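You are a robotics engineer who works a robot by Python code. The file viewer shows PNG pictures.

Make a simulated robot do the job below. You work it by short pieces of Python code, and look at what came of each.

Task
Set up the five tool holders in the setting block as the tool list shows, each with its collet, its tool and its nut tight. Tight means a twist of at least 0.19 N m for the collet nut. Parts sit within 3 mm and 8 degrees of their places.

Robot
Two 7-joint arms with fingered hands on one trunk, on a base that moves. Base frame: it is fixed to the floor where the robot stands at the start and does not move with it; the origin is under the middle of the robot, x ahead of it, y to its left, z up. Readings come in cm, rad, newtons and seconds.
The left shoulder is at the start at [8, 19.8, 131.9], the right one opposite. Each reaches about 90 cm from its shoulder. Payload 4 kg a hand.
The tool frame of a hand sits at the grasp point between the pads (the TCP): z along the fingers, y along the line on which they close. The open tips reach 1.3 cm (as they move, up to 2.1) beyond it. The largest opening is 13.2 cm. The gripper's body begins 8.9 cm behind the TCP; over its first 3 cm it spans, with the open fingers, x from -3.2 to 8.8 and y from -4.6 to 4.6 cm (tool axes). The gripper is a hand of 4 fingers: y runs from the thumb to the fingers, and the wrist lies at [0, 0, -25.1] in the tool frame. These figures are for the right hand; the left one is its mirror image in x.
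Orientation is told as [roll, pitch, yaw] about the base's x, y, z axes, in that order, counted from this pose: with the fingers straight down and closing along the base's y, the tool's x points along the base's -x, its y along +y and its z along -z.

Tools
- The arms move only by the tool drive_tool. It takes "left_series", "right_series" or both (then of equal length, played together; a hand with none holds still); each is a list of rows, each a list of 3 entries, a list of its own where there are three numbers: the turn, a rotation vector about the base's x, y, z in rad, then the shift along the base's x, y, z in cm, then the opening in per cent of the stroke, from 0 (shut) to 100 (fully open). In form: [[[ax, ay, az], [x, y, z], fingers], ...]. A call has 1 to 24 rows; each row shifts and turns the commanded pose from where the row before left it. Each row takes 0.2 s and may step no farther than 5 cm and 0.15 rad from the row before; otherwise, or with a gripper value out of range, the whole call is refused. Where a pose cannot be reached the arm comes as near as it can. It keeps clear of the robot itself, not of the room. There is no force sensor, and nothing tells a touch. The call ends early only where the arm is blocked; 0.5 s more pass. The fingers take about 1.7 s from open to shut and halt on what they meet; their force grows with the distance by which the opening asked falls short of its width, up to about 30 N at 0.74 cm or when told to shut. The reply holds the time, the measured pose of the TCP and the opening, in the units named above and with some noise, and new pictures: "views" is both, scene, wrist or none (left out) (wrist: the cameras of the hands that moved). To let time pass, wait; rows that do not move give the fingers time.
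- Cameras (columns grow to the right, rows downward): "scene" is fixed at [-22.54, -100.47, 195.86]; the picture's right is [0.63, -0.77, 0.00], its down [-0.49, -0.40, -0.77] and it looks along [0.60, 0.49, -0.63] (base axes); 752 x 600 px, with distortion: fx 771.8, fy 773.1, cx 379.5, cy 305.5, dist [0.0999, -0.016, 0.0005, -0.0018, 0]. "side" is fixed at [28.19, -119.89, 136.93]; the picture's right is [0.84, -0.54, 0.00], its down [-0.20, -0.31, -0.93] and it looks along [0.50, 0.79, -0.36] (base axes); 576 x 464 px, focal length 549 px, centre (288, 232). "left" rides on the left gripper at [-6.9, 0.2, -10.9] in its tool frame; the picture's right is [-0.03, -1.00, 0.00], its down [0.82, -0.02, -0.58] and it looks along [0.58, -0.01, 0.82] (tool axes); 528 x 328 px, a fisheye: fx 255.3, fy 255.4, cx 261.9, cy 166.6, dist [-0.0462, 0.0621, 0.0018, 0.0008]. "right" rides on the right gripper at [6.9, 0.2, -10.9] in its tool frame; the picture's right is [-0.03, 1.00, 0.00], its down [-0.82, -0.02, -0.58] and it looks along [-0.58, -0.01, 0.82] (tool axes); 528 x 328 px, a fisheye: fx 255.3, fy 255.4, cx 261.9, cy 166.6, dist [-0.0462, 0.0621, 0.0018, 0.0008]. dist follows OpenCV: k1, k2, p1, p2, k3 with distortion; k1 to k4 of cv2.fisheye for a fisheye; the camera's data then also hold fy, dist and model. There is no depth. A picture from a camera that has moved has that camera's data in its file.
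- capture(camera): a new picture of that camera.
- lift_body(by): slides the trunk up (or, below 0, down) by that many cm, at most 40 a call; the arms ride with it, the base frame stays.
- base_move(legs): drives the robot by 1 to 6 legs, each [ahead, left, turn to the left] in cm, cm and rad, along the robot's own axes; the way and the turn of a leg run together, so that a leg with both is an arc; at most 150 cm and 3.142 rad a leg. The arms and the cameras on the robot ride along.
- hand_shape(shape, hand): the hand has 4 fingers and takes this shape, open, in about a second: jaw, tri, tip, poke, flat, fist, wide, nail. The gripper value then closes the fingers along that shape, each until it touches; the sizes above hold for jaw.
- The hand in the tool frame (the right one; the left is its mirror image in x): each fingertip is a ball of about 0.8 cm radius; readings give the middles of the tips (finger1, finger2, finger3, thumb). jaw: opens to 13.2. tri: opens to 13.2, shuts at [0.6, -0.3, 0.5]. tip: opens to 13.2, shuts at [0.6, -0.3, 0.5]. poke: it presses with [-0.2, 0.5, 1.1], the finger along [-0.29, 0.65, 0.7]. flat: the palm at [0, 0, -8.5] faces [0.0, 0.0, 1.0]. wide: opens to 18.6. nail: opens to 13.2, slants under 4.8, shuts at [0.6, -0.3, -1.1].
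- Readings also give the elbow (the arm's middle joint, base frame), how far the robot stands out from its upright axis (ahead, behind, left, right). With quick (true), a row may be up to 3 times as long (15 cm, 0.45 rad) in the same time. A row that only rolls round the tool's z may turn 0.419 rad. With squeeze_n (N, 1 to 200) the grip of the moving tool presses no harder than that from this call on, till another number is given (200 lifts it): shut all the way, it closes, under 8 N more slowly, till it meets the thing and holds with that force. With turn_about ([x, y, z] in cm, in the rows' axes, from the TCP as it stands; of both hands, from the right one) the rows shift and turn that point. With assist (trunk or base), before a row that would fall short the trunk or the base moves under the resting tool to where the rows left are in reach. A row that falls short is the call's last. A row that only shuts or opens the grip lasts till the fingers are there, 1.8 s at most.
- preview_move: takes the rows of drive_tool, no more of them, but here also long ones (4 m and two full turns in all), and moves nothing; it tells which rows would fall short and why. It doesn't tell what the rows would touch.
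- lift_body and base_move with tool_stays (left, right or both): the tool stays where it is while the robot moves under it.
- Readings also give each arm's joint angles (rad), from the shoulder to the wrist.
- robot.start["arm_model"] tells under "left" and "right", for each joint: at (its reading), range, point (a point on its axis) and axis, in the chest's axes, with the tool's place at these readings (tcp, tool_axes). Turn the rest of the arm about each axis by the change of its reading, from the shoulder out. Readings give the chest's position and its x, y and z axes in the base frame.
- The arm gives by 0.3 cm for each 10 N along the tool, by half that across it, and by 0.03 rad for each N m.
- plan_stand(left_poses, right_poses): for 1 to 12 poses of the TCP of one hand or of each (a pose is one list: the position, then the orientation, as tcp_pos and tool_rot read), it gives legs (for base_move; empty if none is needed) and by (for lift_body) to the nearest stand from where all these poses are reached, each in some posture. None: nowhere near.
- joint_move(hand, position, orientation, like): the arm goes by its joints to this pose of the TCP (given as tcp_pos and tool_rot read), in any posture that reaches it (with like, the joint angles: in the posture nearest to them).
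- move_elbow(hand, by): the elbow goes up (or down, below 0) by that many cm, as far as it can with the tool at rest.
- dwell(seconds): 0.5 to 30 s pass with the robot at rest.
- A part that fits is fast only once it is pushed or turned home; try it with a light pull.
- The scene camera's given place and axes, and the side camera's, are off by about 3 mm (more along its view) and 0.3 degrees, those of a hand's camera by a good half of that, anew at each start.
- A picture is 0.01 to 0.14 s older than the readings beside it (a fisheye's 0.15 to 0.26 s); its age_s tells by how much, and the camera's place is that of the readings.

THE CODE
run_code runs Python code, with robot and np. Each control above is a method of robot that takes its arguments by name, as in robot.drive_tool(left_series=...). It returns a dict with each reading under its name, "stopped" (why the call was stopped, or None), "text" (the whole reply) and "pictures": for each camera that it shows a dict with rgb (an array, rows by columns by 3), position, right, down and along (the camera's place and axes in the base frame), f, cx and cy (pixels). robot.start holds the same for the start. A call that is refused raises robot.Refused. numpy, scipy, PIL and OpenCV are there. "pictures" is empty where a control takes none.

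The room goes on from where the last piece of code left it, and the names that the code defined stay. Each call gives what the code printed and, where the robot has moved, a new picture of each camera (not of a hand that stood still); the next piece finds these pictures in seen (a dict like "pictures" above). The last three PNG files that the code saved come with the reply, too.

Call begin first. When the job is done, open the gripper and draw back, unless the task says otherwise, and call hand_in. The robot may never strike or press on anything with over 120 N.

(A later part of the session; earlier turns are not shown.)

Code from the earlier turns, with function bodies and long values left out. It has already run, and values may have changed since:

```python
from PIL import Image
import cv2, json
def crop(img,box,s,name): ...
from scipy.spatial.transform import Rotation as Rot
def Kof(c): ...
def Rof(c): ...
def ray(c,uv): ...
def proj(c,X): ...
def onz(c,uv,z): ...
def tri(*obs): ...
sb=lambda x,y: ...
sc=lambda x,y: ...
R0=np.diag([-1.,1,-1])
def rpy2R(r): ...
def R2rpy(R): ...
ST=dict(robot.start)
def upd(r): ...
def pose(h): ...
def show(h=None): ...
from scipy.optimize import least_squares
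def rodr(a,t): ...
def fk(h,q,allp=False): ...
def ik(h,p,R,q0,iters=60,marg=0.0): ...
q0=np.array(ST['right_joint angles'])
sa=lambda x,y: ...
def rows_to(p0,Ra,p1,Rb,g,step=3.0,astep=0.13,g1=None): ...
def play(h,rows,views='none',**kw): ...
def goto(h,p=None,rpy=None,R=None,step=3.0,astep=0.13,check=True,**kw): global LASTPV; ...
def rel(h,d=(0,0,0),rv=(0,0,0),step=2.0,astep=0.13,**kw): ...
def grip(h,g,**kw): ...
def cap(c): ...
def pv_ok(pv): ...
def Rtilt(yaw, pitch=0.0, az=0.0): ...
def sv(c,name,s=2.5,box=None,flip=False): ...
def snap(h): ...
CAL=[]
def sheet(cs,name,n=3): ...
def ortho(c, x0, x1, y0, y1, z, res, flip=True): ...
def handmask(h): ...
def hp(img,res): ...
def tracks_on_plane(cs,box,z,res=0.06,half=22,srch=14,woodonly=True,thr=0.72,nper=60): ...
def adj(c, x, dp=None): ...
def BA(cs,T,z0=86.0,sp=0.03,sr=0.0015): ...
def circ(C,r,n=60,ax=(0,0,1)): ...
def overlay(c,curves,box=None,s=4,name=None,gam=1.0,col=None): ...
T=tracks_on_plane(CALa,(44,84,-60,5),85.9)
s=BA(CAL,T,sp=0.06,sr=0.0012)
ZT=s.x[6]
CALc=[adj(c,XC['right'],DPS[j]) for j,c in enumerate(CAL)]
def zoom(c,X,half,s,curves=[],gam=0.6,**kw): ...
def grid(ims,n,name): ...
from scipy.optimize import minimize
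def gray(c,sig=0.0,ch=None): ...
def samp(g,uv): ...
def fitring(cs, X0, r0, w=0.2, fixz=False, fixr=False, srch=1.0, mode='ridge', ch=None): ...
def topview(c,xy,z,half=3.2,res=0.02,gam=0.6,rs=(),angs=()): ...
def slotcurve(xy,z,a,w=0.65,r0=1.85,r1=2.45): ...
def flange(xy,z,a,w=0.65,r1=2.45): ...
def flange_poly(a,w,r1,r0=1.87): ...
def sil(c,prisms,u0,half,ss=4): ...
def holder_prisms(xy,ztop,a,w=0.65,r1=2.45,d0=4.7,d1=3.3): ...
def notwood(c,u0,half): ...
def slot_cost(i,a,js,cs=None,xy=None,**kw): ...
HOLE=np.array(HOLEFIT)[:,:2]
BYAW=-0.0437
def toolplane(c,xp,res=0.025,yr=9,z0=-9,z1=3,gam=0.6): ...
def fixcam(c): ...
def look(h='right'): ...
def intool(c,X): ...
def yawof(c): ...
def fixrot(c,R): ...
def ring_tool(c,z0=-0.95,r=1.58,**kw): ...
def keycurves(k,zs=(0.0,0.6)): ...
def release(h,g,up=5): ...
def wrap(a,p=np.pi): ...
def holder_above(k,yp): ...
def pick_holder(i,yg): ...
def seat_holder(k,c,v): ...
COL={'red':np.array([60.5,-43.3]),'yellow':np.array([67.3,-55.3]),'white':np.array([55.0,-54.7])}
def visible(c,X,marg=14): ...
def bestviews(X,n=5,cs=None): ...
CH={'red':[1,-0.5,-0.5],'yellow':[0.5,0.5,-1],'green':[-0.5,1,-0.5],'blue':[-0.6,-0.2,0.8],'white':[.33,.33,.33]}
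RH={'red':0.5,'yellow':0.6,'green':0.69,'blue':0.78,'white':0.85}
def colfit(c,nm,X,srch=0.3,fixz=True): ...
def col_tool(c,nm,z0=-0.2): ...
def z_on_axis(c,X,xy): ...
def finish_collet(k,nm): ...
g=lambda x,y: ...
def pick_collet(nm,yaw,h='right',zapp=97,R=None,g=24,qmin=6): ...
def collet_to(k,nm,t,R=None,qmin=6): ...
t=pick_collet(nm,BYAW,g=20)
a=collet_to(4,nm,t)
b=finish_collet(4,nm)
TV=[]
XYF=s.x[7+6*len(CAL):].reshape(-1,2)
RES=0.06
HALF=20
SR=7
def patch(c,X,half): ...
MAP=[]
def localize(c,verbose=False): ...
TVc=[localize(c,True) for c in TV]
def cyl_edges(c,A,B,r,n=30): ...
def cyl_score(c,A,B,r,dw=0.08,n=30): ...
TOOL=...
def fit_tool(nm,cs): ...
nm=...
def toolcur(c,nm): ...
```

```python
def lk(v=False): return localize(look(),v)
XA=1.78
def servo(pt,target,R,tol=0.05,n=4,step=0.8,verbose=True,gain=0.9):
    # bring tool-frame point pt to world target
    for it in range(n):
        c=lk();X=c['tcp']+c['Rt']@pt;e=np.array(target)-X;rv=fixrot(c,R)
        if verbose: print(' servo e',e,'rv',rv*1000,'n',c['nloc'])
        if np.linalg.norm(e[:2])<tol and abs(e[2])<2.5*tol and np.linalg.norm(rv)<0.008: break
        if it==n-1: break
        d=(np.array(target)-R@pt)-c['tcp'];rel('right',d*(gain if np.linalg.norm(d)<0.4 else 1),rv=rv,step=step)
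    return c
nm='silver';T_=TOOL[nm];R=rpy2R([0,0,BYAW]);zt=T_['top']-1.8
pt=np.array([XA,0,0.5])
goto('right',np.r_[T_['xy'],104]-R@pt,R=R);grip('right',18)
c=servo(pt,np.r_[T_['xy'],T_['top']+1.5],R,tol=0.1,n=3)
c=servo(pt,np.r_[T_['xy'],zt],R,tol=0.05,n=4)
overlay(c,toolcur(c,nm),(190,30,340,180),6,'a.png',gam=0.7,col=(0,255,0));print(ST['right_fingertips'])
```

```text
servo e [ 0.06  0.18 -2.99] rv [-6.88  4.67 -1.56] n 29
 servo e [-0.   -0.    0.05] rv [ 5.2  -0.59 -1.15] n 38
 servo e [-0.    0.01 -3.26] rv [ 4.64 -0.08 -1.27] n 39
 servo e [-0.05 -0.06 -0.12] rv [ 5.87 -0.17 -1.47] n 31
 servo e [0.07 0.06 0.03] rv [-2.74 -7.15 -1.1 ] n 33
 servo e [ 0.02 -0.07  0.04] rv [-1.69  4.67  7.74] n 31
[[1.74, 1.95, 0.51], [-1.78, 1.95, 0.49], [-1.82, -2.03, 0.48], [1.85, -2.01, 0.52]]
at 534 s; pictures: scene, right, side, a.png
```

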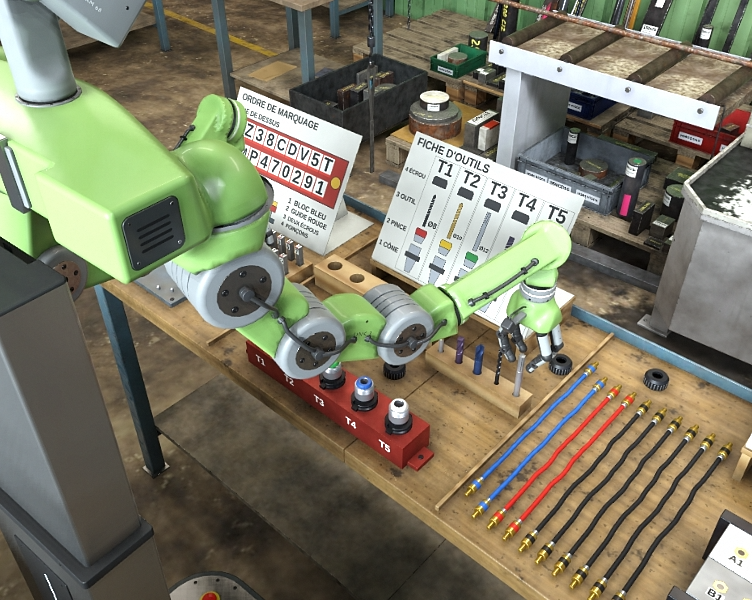

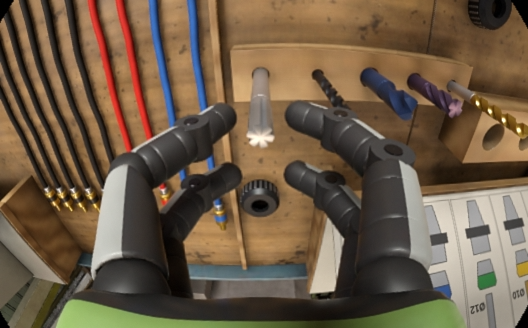

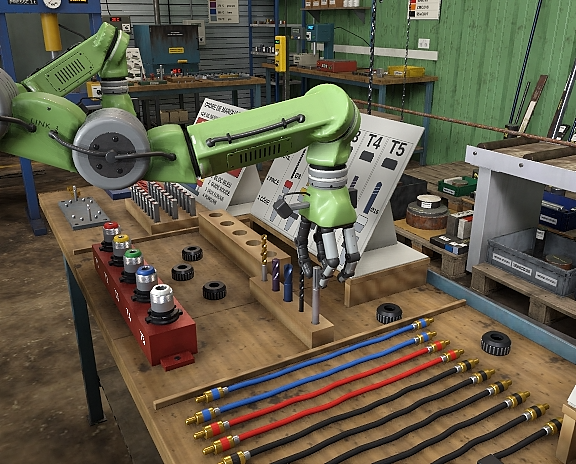

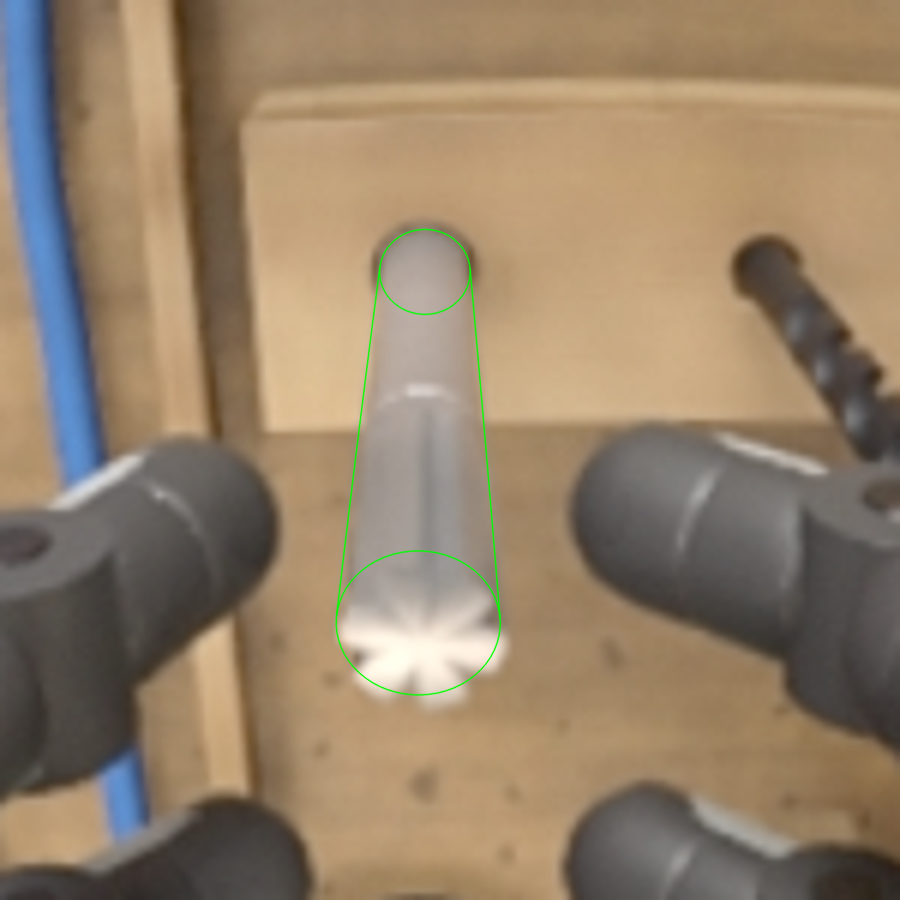

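```python
grip('right',0,squeeze_n=10)
c2=lk();print(ST['right_grip_width'],ST['right_fingertips'],intool(c2,np.r_[T_['xy'],zt]))
a=overlay(c2,toolcur(c2,nm),(190,30,340,200),5,gam=0.7,col=(0,255,0))
rel('right',[0,0,1.5],step=0.3)
c3=lk();print(ST['right_grip_width'],ST['right_fingertips'],intool(c3,np.r_[T_['xy'],zt]))
b=overlay(c3,toolcur(c3,nm),(190,30,340,200),5,gam=0.7,col=(0,255,0))
Image.fromarray(np.hstack([a,b])).save('a.png')
```

```text
0.52 [[1.79, 1.08, 0.45], [-1.85, 0.55, 0.5], [-1.74, -0.73, 0.43], [1.75, -1.18, 0.52]] [ 1.74 -0.05  0.47]
0.44 [[1.79, 1.08, 0.45], [-1.81, 0.43, 0.46], [-1.74, -0.73, 0.43], [1.78, -1.08, 0.48]] [ 1.8  -0.1   1.98]
at 538 s; pictures: scene, right, side, a.png
```

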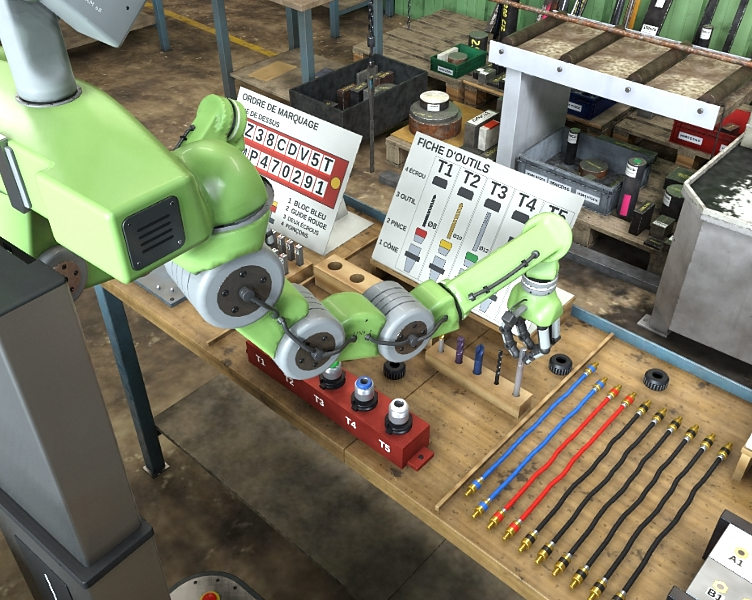

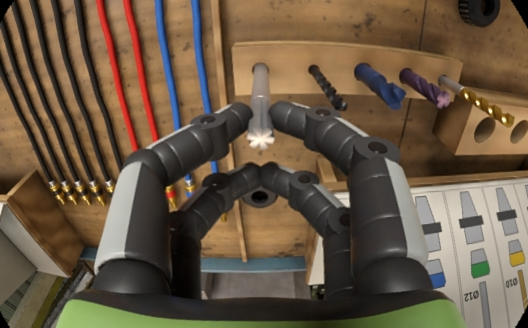

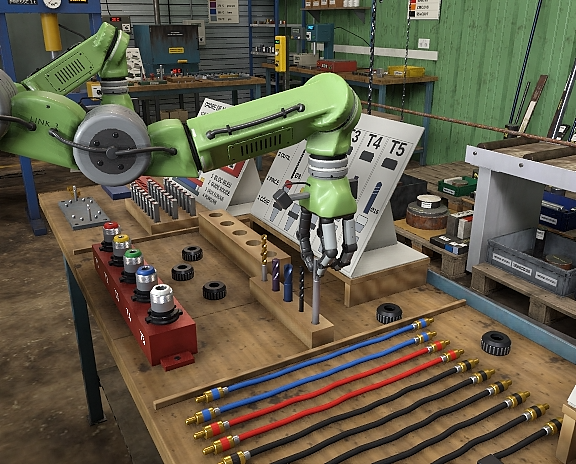

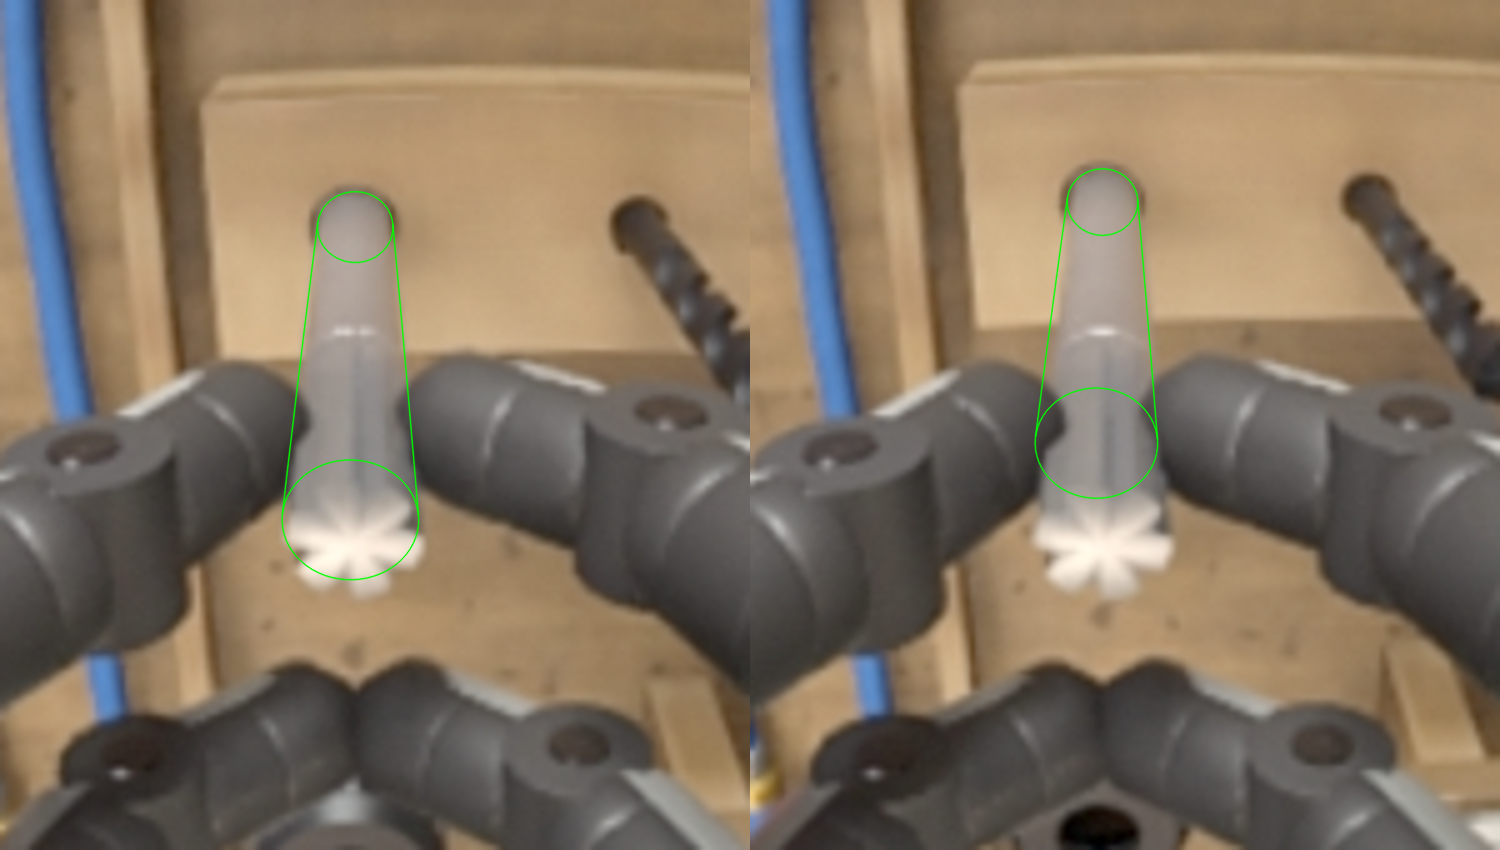

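```python
rel('right',[0,0,4],step=0.5)
c4=lk();print(ST['right_grip_width'],ST['right_fingertips'],c4['tcp'],R2rpy(c4['Rt']))
G0=c4['tcp']+c4['Rt']@[1.77,-0.03,0.5]
a=overlay(c4,[],(210,30,320,180),6,gam=0.8)
sd=cap('side')
b=zoom(sd,G0-[0,0,6],45,10,[np.array([G0-[0,0,z]]) for z in (0,10,11,12)],gam=0.8)
Image.fromarray(np.hstack([a,b])).save('a.png')
print(proj(sd,[*T_['xy'],89.5]),sc(707,698))
```

```text
0.44 [[1.79, 1.08, 0.45], [-1.81, 0.43, 0.46], [-1.74, -0.73, 0.43], [1.78, -1.08, 0.48]] [ 76.8  -54.64 103.7 ] [ 0.   -0.01 -0.05]
[315.13 321.23] (315.33666666666664, 322.33666666666664)
at 540 s; pictures: scene, right, side, a.png
```

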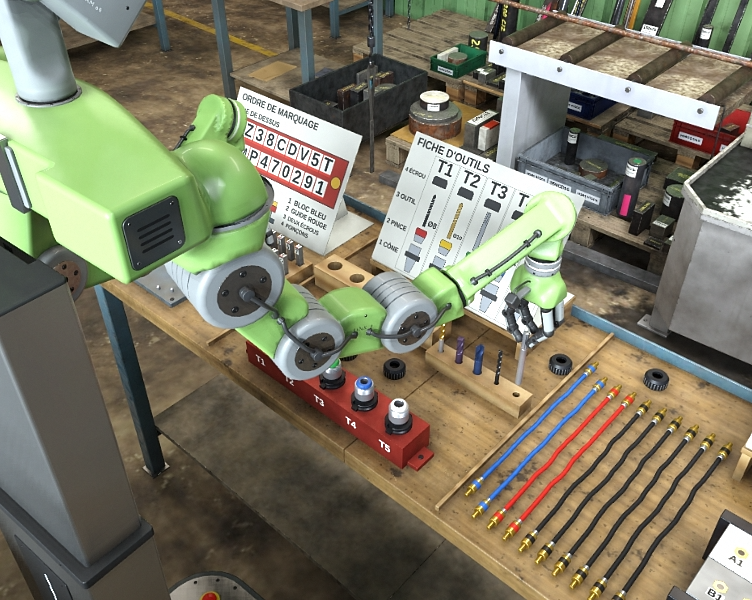

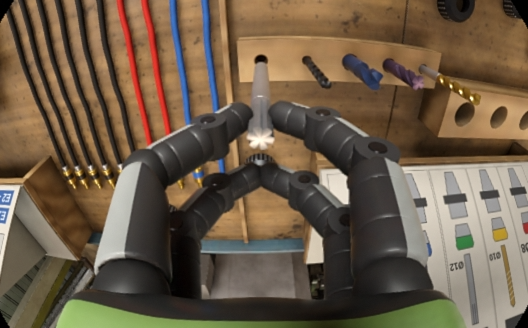

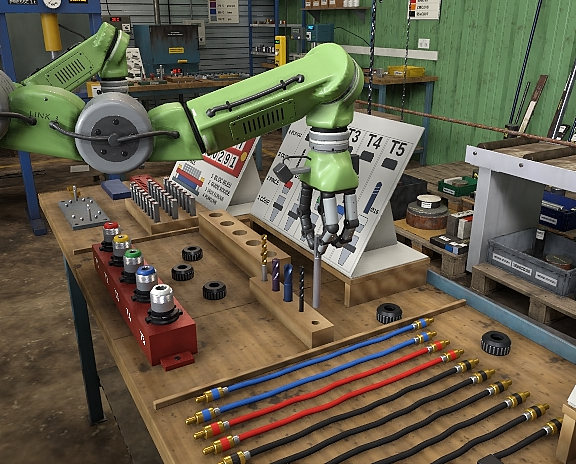

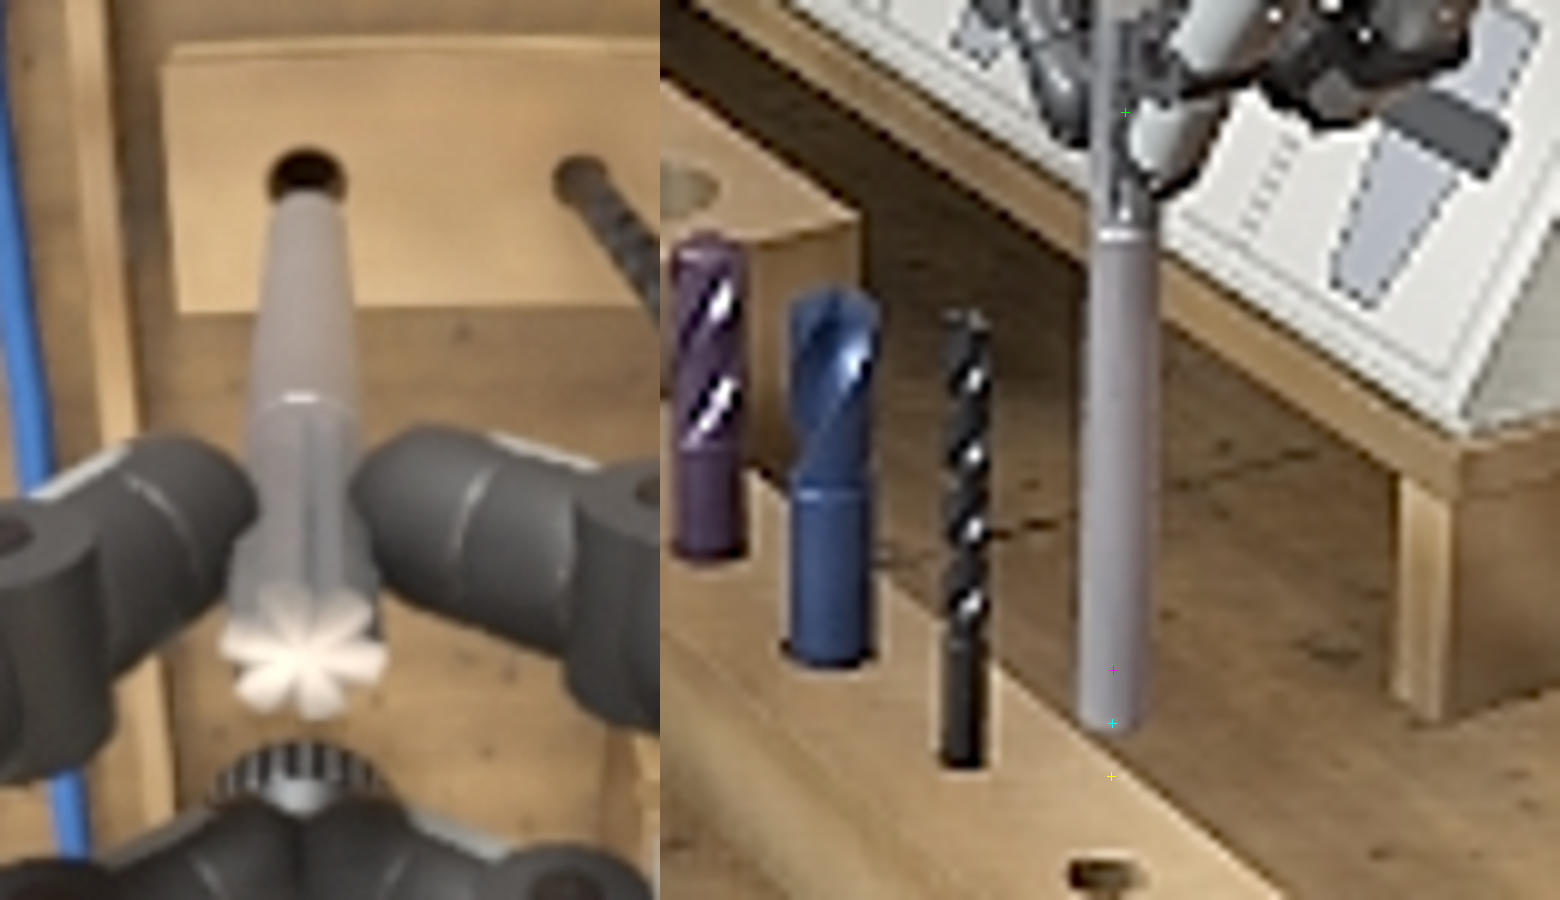

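```python
ZBOT=86.85
pb=intool(c2,np.r_[T_['xy'],ZBOT]);pg=intool(c2,np.r_[T_['xy'],zt]);print(pg,pb)
goto('left',[58,24,108],R=Rtilt(np.pi,0))
goto('right',[66,-48,105],R=R,step=1.5)
r=upd(robot.base_move(legs=[[-8,4,0]],tool_stays='right'));show()
goto('right',[64,-32,110],R=R,step=1.5)
k=T_['k']
c=servo(pb,np.r_[HOLE[k]+[2.5,0],98.0],R,tol=0.3,n=2,step=1.2)
def heldcur(c,pg,pb,r):
    A_=c['tcp']+c['Rt']@pb;B_=c['tcp']+c['Rt']@pg;ax=(B_-A_)/np.linalg.norm(B_-A_)
    return cyl_edges(c,A_+0.1*ax,B_,r)+[circ(A_+0.1*ax,r,ax=ax)]
v,q=fitring([c],[*HOLE[k],97.05],RH['green'],w=0.12,mode='out',srch=0.15,ch=CH['green'],fixz=True);print(v,q,HOLE[k])
overlay(c,heldcur(c,pg,pb,T_['r'])+[circ([*HOLE[k],97.05],0.7),circ([*HOLE[k],96.45],1.76)],(215,0,305,110),10,'a.png',gam=0.8);show('right')
```

```text
[ 1.74 -0.05  0.47] [ 1.79 -0.07 11.37]
left [49.76, 27.96, 108.27] [0.001, 0.003, 3.141] w 13.19 q [0.593, -0.257, 1.396, 0.885, 1.979, 2.721, -0.19] elb [25.27, 11.81, 123.15]
right [65.87, -47.93, 105.35] [0.0, -0.002, -0.042] w 0.44 q [0.257, 0.346, 0.775, 0.801, 2.173, 2.48, 0.386] elb [36.83, -40.4, 123.17]
t 547.7 base [7.34, -15.02, 0.002] chest [7.31, -14.97, 143.29] trunk [-84.3, -0.3]
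 servo e [-6.12  5.51 -0.74] rv [ 0.82  0.77 -1.66] n 96
 servo e [-0.02 -0.04 -0.17] rv [-0.56  1.3  -1.64] n 41
[ 53.73 -26.44  97.05   0.7 ] 13.381767272949219 [ 53.68 -26.43]
right [57.85, -26.43, 109.47] [-0.002, -0.002, -0.042] w 0.44 q [-0.19, -0.176, 1.436, 0.747, 2.007, 2.683, 0.67] elb [28.93, -32.06, 124.81]
t 553.4 base [7.34, -15.02, 0.002] chest [7.31, -14.96, 143.39] trunk [-84.2, -0.3]
at 553 s; pictures: scene, right, left, side, a.png
```

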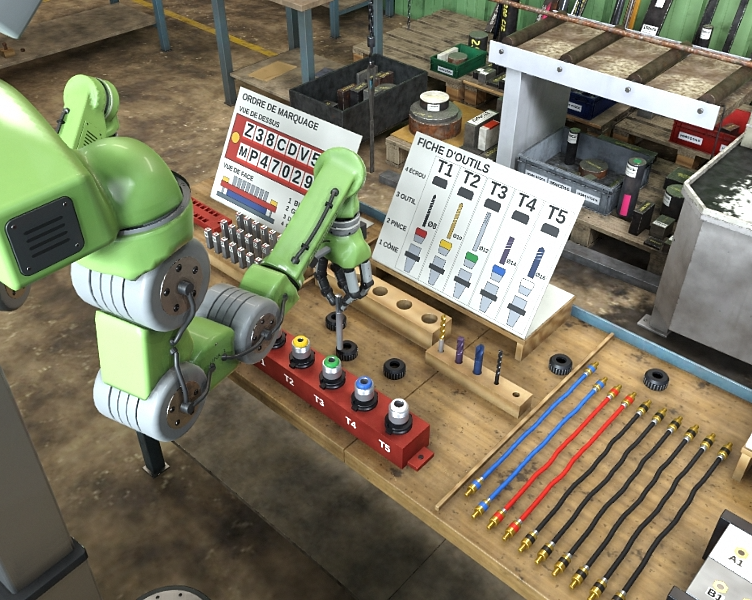

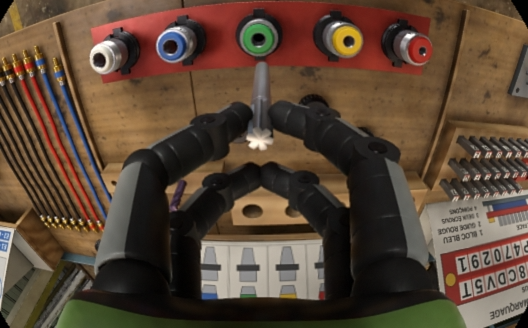

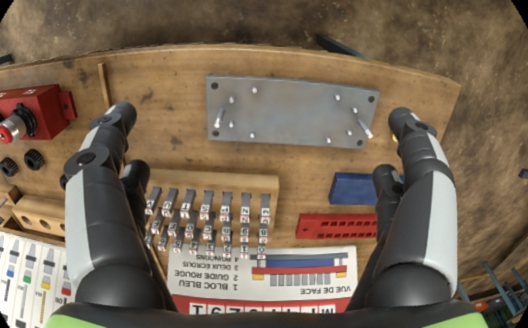

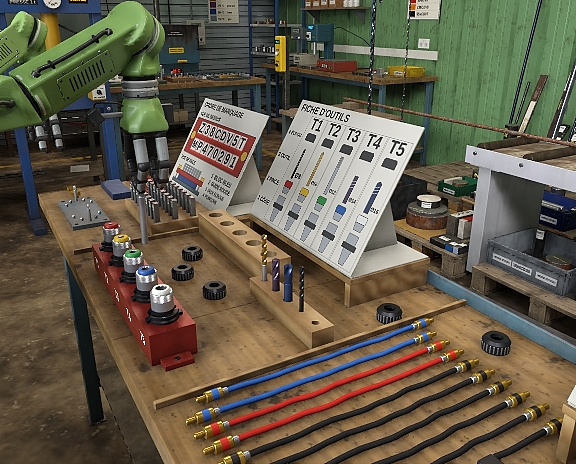

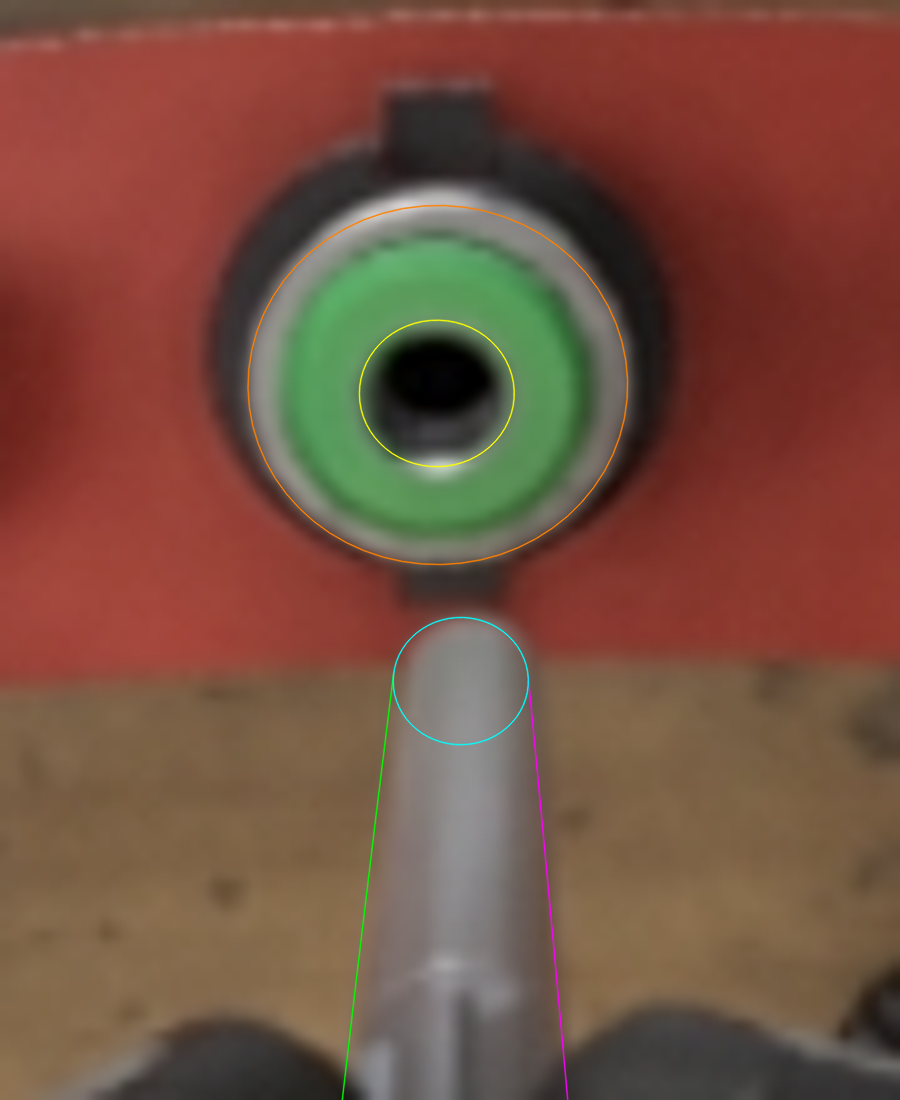

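```python
def fit_held(c,pg,pb,r,dw=0.07):
    f=c.setdefault('_f',cv2.GaussianBlur(c['rgb'].astype(np.float32),(0,0),0.5))
    def sc_(v):
        A_=c['tcp']+c['Rt']@np.r_[v[:2],pb[2]];B_=c['tcp']+c['Rt']@pg;ax=(B_-A_)/np.linalg.norm(B_-A_);A_=A_+0.1*ax
        w=c['position']-A_;w-=ax*(w@ax);w/=np.linalg.norm(w);nn=np.cross(ax,w);th=np.linspace(-1.3,1.3,20);U=np.outer(np.cos(th),w)+np.outer(np.sin(th),nn)
        u0,u1=proj(c,A_+U*(r-dw)),proj(c,A_+U*(r+dw));d=np.stack([samp(f[...,k],u0)-samp(f[...,k],u1) for k in range(3)],1)
        return -(np.mean(np.linalg.norm(d,axis=1)**0.6)+0.5*cyl_score(c,A_,A_+3*ax,r,dw,20))
    st=np.arange(-0.15,0.16,0.05);b=np.array(min(([pb[0]+a,pb[1]+b_] for a in st for b_ in st),key=sc_))
    o=minimize(sc_,b,method='Nelder-Mead',options=dict(initial_simplex=np.r_[[b],b+0.04*np.eye(2)],xatol=2e-3,fatol=1e-3));return np.r_[o.x,pb[2]],-o.fun
print(fit_held(c,pg,pb,T_['r']))
HT=(v[:2]+HOLE[k])/2
c=servo(pb,np.r_[HT+[1.5,0],97.5],R,tol=0.2,n=2)
pb1,q=fit_held(c,pg,pb,T_['r']);print(pb1,q)
a=overlay(c,heldcur(c,pg,pb1,T_['r'])+[circ([*HT,97.05],0.7)],(225,15,295,100),10,gam=0.8)
c=servo(pb1,np.r_[HT,97.4],R,tol=0.04,n=5)
b=overlay(c,heldcur(c,pg,pb1,T_['r'])+[circ([*HT,97.05],1.22)],(225,25,295,110),10,gam=0.8)
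Image.fromarray(np.hstack([a,b])).save('a.png')
sd=cap('side');zoom(sd,[*HT,98],25,14,[np.array([[*HT,97.05]])],name='b.png',gam=0.8);
```

```text
(array([ 1.81,  0.05, 11.37]), np.float64(17.59164810180664))
 servo e [-0.91  0.02 -0.61] rv [ 0.56  0.57 -1.95] n 40
 servo e [-0.07 -0.07  0.02] rv [-3.02 -3.28  2.3 ] n 32
[ 1.87 -0.02 11.37] 17.267311096191406
 servo e [-1.46 -0.12 -0.07] rv [-2.72 -3.78  2.47] n 31
 servo e [ 0.07 -0.08  0.16] rv [-2.13 -3.93  2.99] n 14
 servo e [-0.04  0.04  0.01] rv [5.77 2.09 2.8 ] n 15
 servo e [ 0.03 -0.01  0.09] rv [-0.82  1.6  -2.58] n 16
at 560 s; pictures: scene, right, side, a.png, b.png
```

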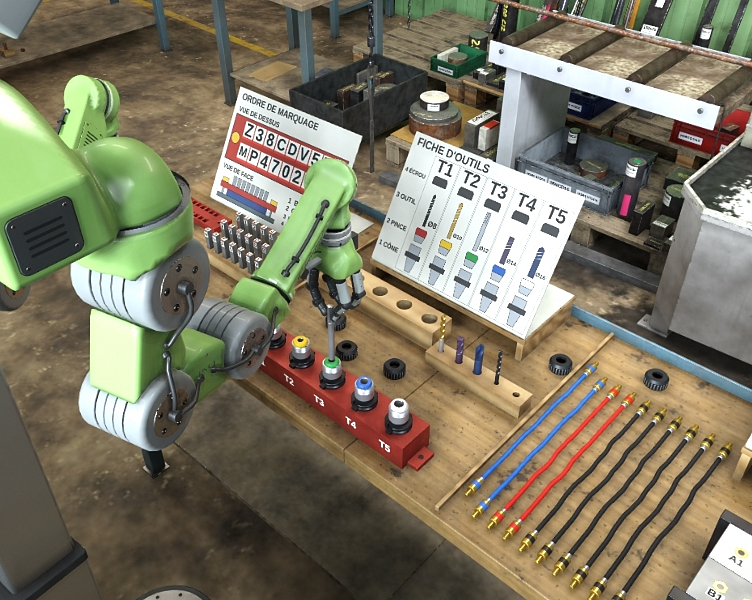

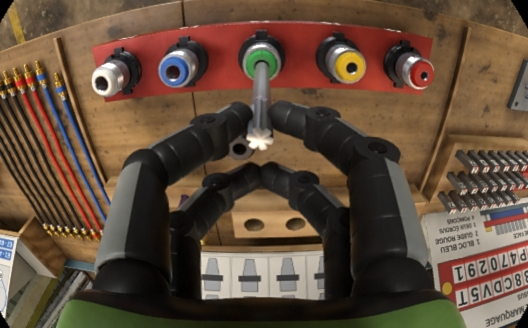

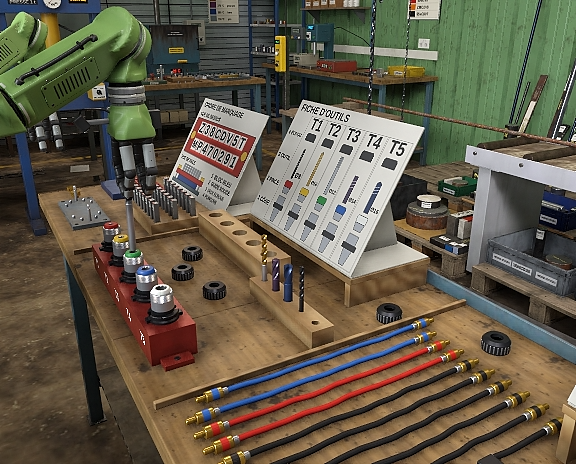

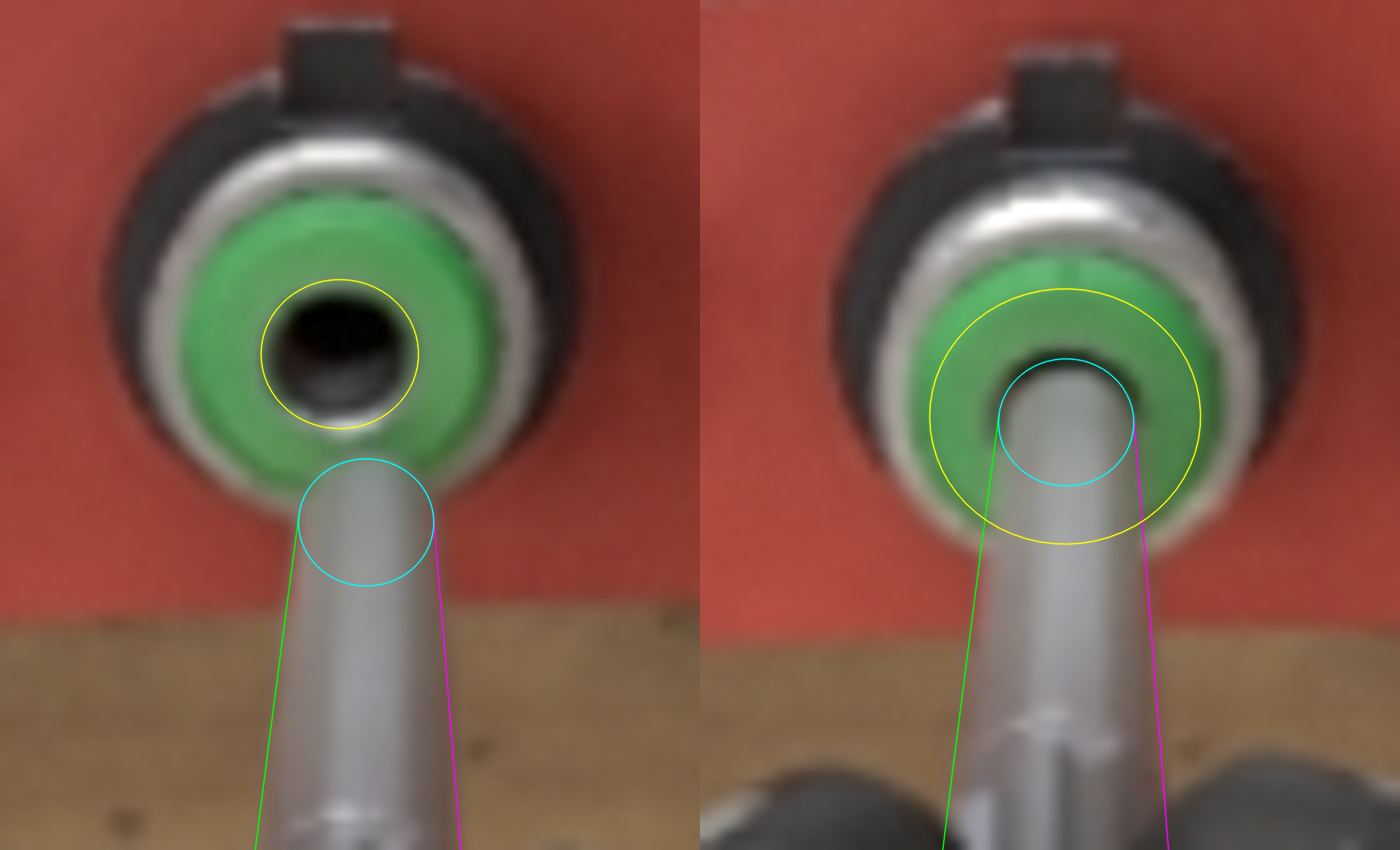

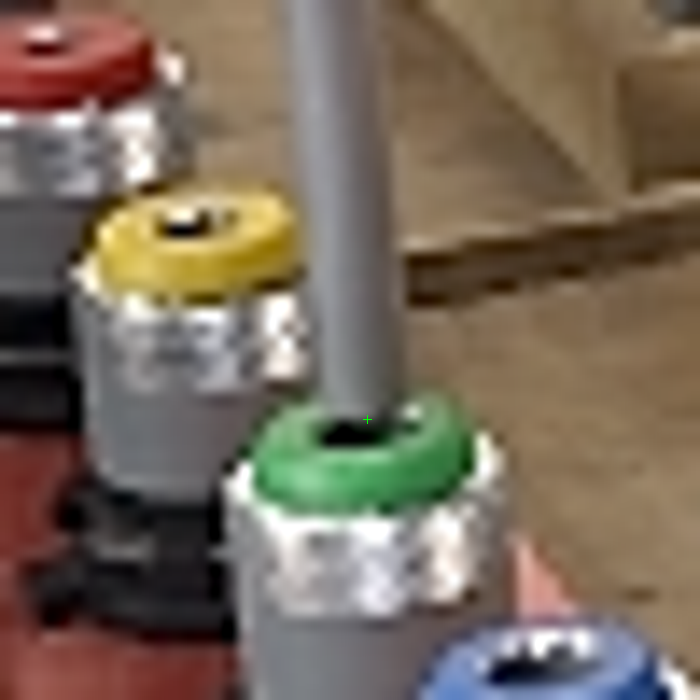

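```python
def slip(c0,c1,box):
    g0=gray(c0)[box[1]:box[3],box[0]:box[2]];g1=gray(c1)[box[1]-12:box[3]+22,box[0]-10:box[2]+10]
    sc_=cv2.matchTemplate(g1,g0,cv2.TM_CCOEFF_NORMED);_,mx,_,(u,v_)=cv2.minMaxLoc(sc_);return u-10,v_-12,round(mx,2)
cref=c;ims=[overlay(c,[],(225,25,300,170),4,gam=0.8)]
for dz in (0.5,0.5,0.7,0.8):
    rel('right',[0,0,-dz],step=0.2);c=lk();X=c['tcp']+c['Rt']@pb1
    sl=slip(cref,c,(247,128,275,152));print(X,sl,ST['right_fingertips'][0],ST['right_fingertips'][3]);ims.append(overlay(c,[],(225,25,300,170),4,gam=0.8))
    if abs(sl[1])>2: break
grid(ims,5,'a.png')
```

```text
[ 53.68 -26.46  96.78] (0, 0, 1.0) [1.79, 1.08, 0.45] [1.78, -1.08, 0.48]
[ 53.67 -26.4   96.28] (0, 0, 0.99) [1.79, 1.08, 0.45] [1.78, -1.08, 0.48]
[ 53.74 -26.41  95.58] (0, 0, 0.99) [1.79, 1.08, 0.45] [1.78, -1.08, 0.48]
[ 53.66 -26.45  94.74] (0, 0, 0.98) [1.79, 1.08, 0.45] [1.78, -1.08, 0.48]
at 566 s; pictures: scene, right, side, a.png
```

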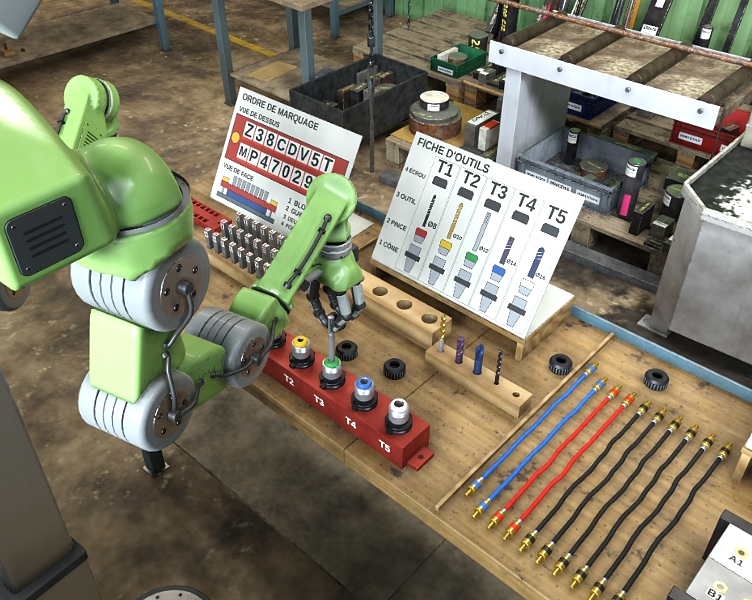

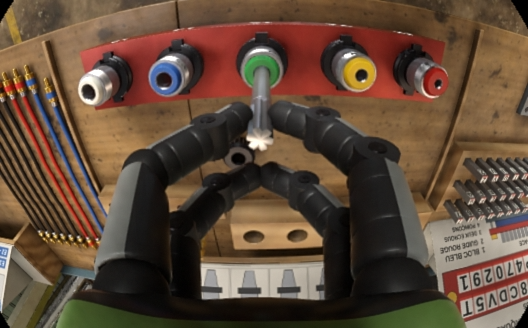

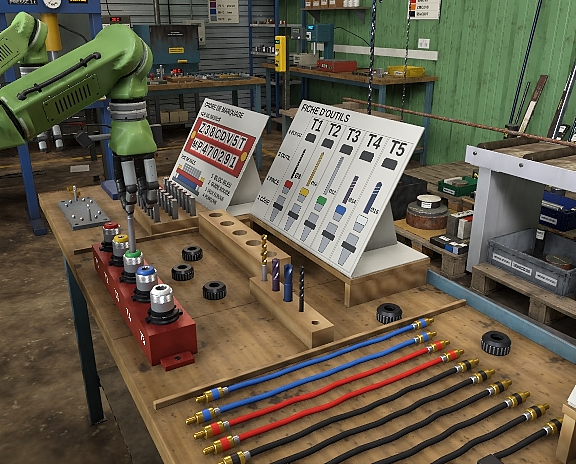

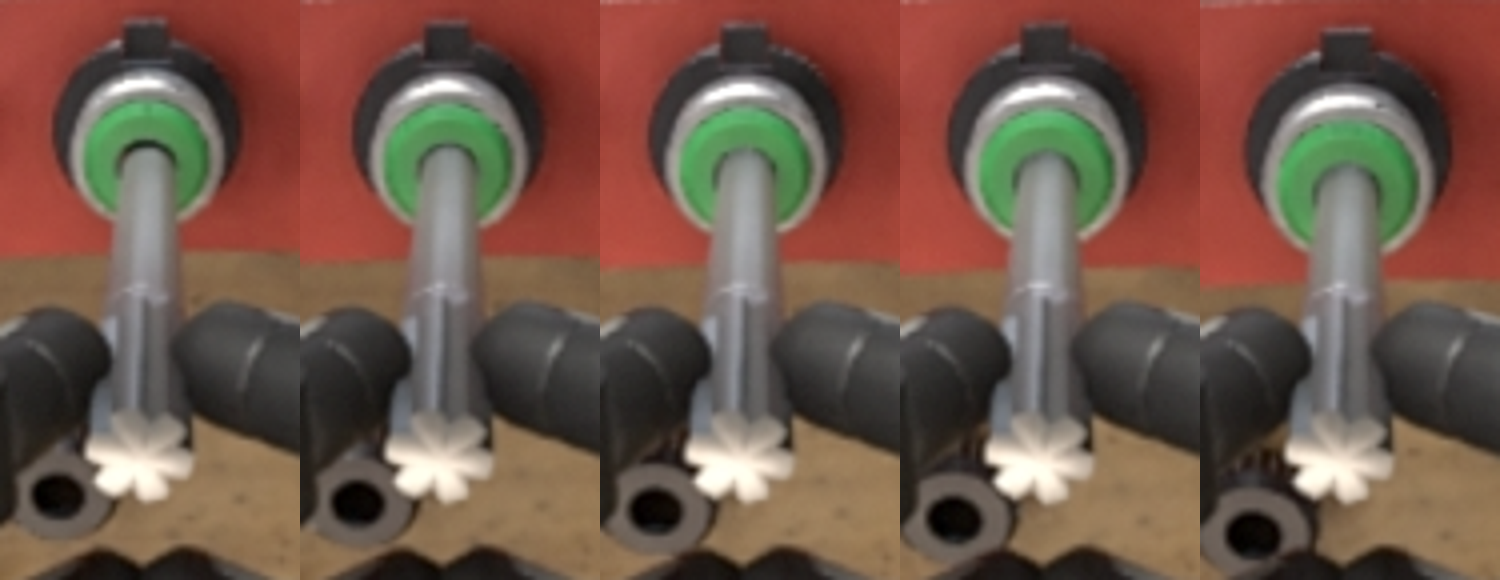

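```python
def push_home(cref,pb1,box,nmax=14,stepz=0.4,HT=None):
    c=lk();z=(c['tcp']+c['Rt']@pb1)[2];zc=z
    for n in range(nmax):
        rel('right',[0,0,-stepz],step=0.2);zc-=stepz;c=lk();X=c['tcp']+c['Rt']@pb1
        sl=slip(cref,c,box);print(X,'lag',round(X[2]-zc,2),sl,ST['right_fingertips'][0],ST['right_fingertips'][3])
        if abs(sl[1])>=2 or X[2]-zc>0.3: break
    return c
c=push_home(cref,pb1,(247,128,275,152),nmax=8)
overlay(c,[],(200,25,325,170),6,'a.png',gam=0.8);
```

```text
[ 53.66 -26.42  94.37] lag 0.02 (-1, 0, 0.98) [1.72, 1.05, 0.48] [1.75, -1.19, 0.48]
[ 53.65 -26.46  93.94] lag -0.01 (-1, 0, 0.98) [1.72, 1.05, 0.48] [1.75, -1.19, 0.48]
[ 53.62 -26.48  93.64] lag 0.09 (-1, 0, 0.97) [1.75, 0.98, 0.44] [1.75, -1.19, 0.48]
[ 53.7  -26.39  93.49] lag 0.34 (-1, 2, 0.96) [1.75, 0.98, 0.44] [1.75, -1.19, 0.48]
at 572 s; pictures: scene, right, side, a.png
```

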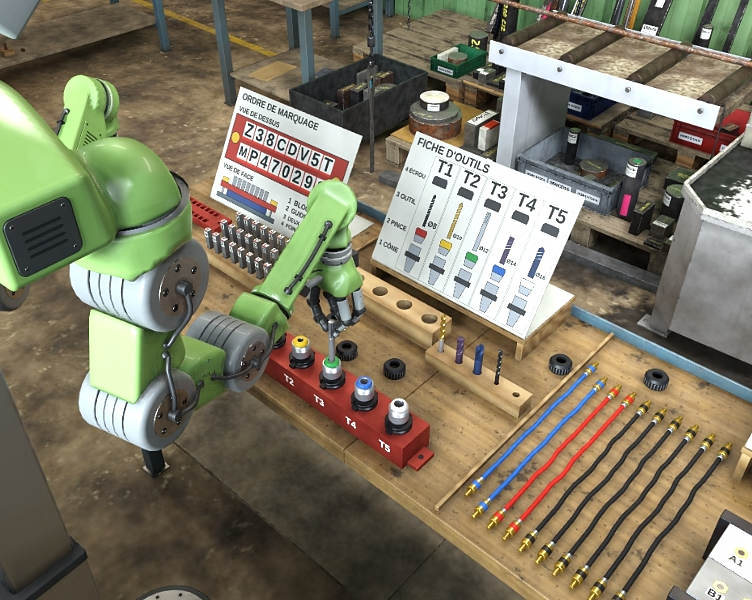

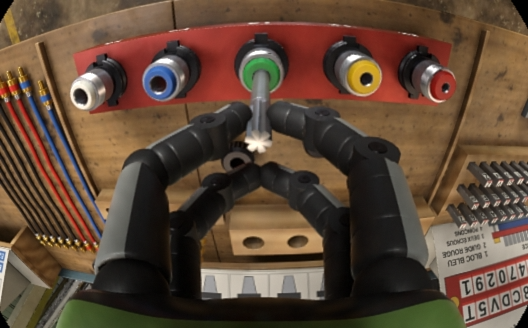

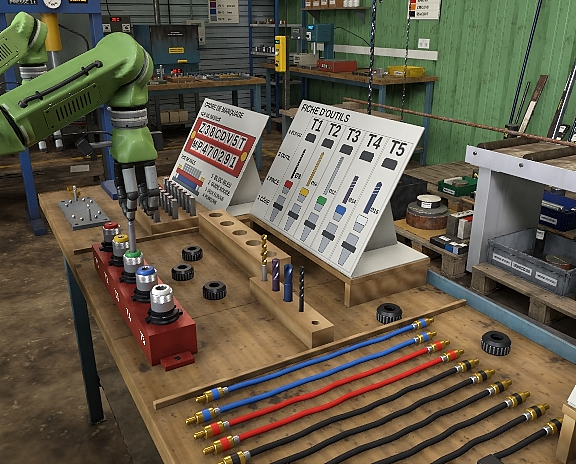

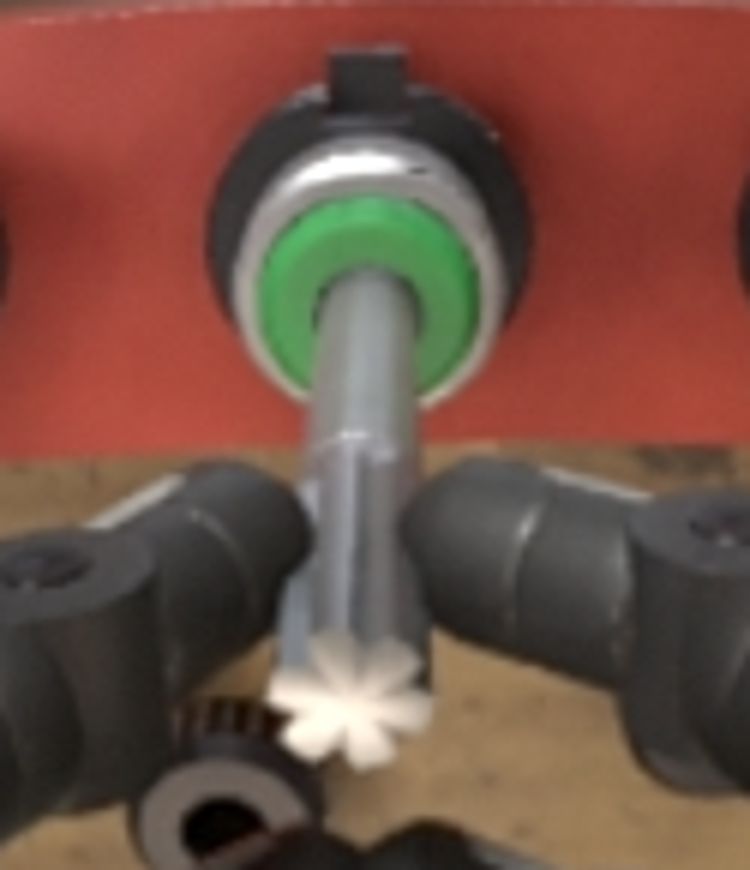

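```python
grip('right',20);upd(robot.dwell(seconds=0.5));c5=lk()
rel('right',[0,0,4],step=0.8);c6=lk()
goto('right',[60,-26.4,110],R=R);grip('right',20)
def topmarks(xy,zs): return [np.array([[*xy,z]]) for z in zs]
sd=cap('side');a=zoom(sd,[*HOLE[2],102],40,10,topmarks(HOLE[2],[97.05,106,107]),gam=0.8)
b=overlay(c5,topmarks(HOLE[2],[106,106.5,107]),(220,40,300,200),5,gam=0.8);b2=overlay(c6,topmarks(HOLE[2],[106,106.5,107]),(220,10,300,170),5,gam=0.8)
Image.fromarray(np.hstack([a,b,b2])).save('a.png')
```

```text
goto err [ 0.23  0.11 -0.45]
at 579 s; pictures: scene, right, side, a.png
```

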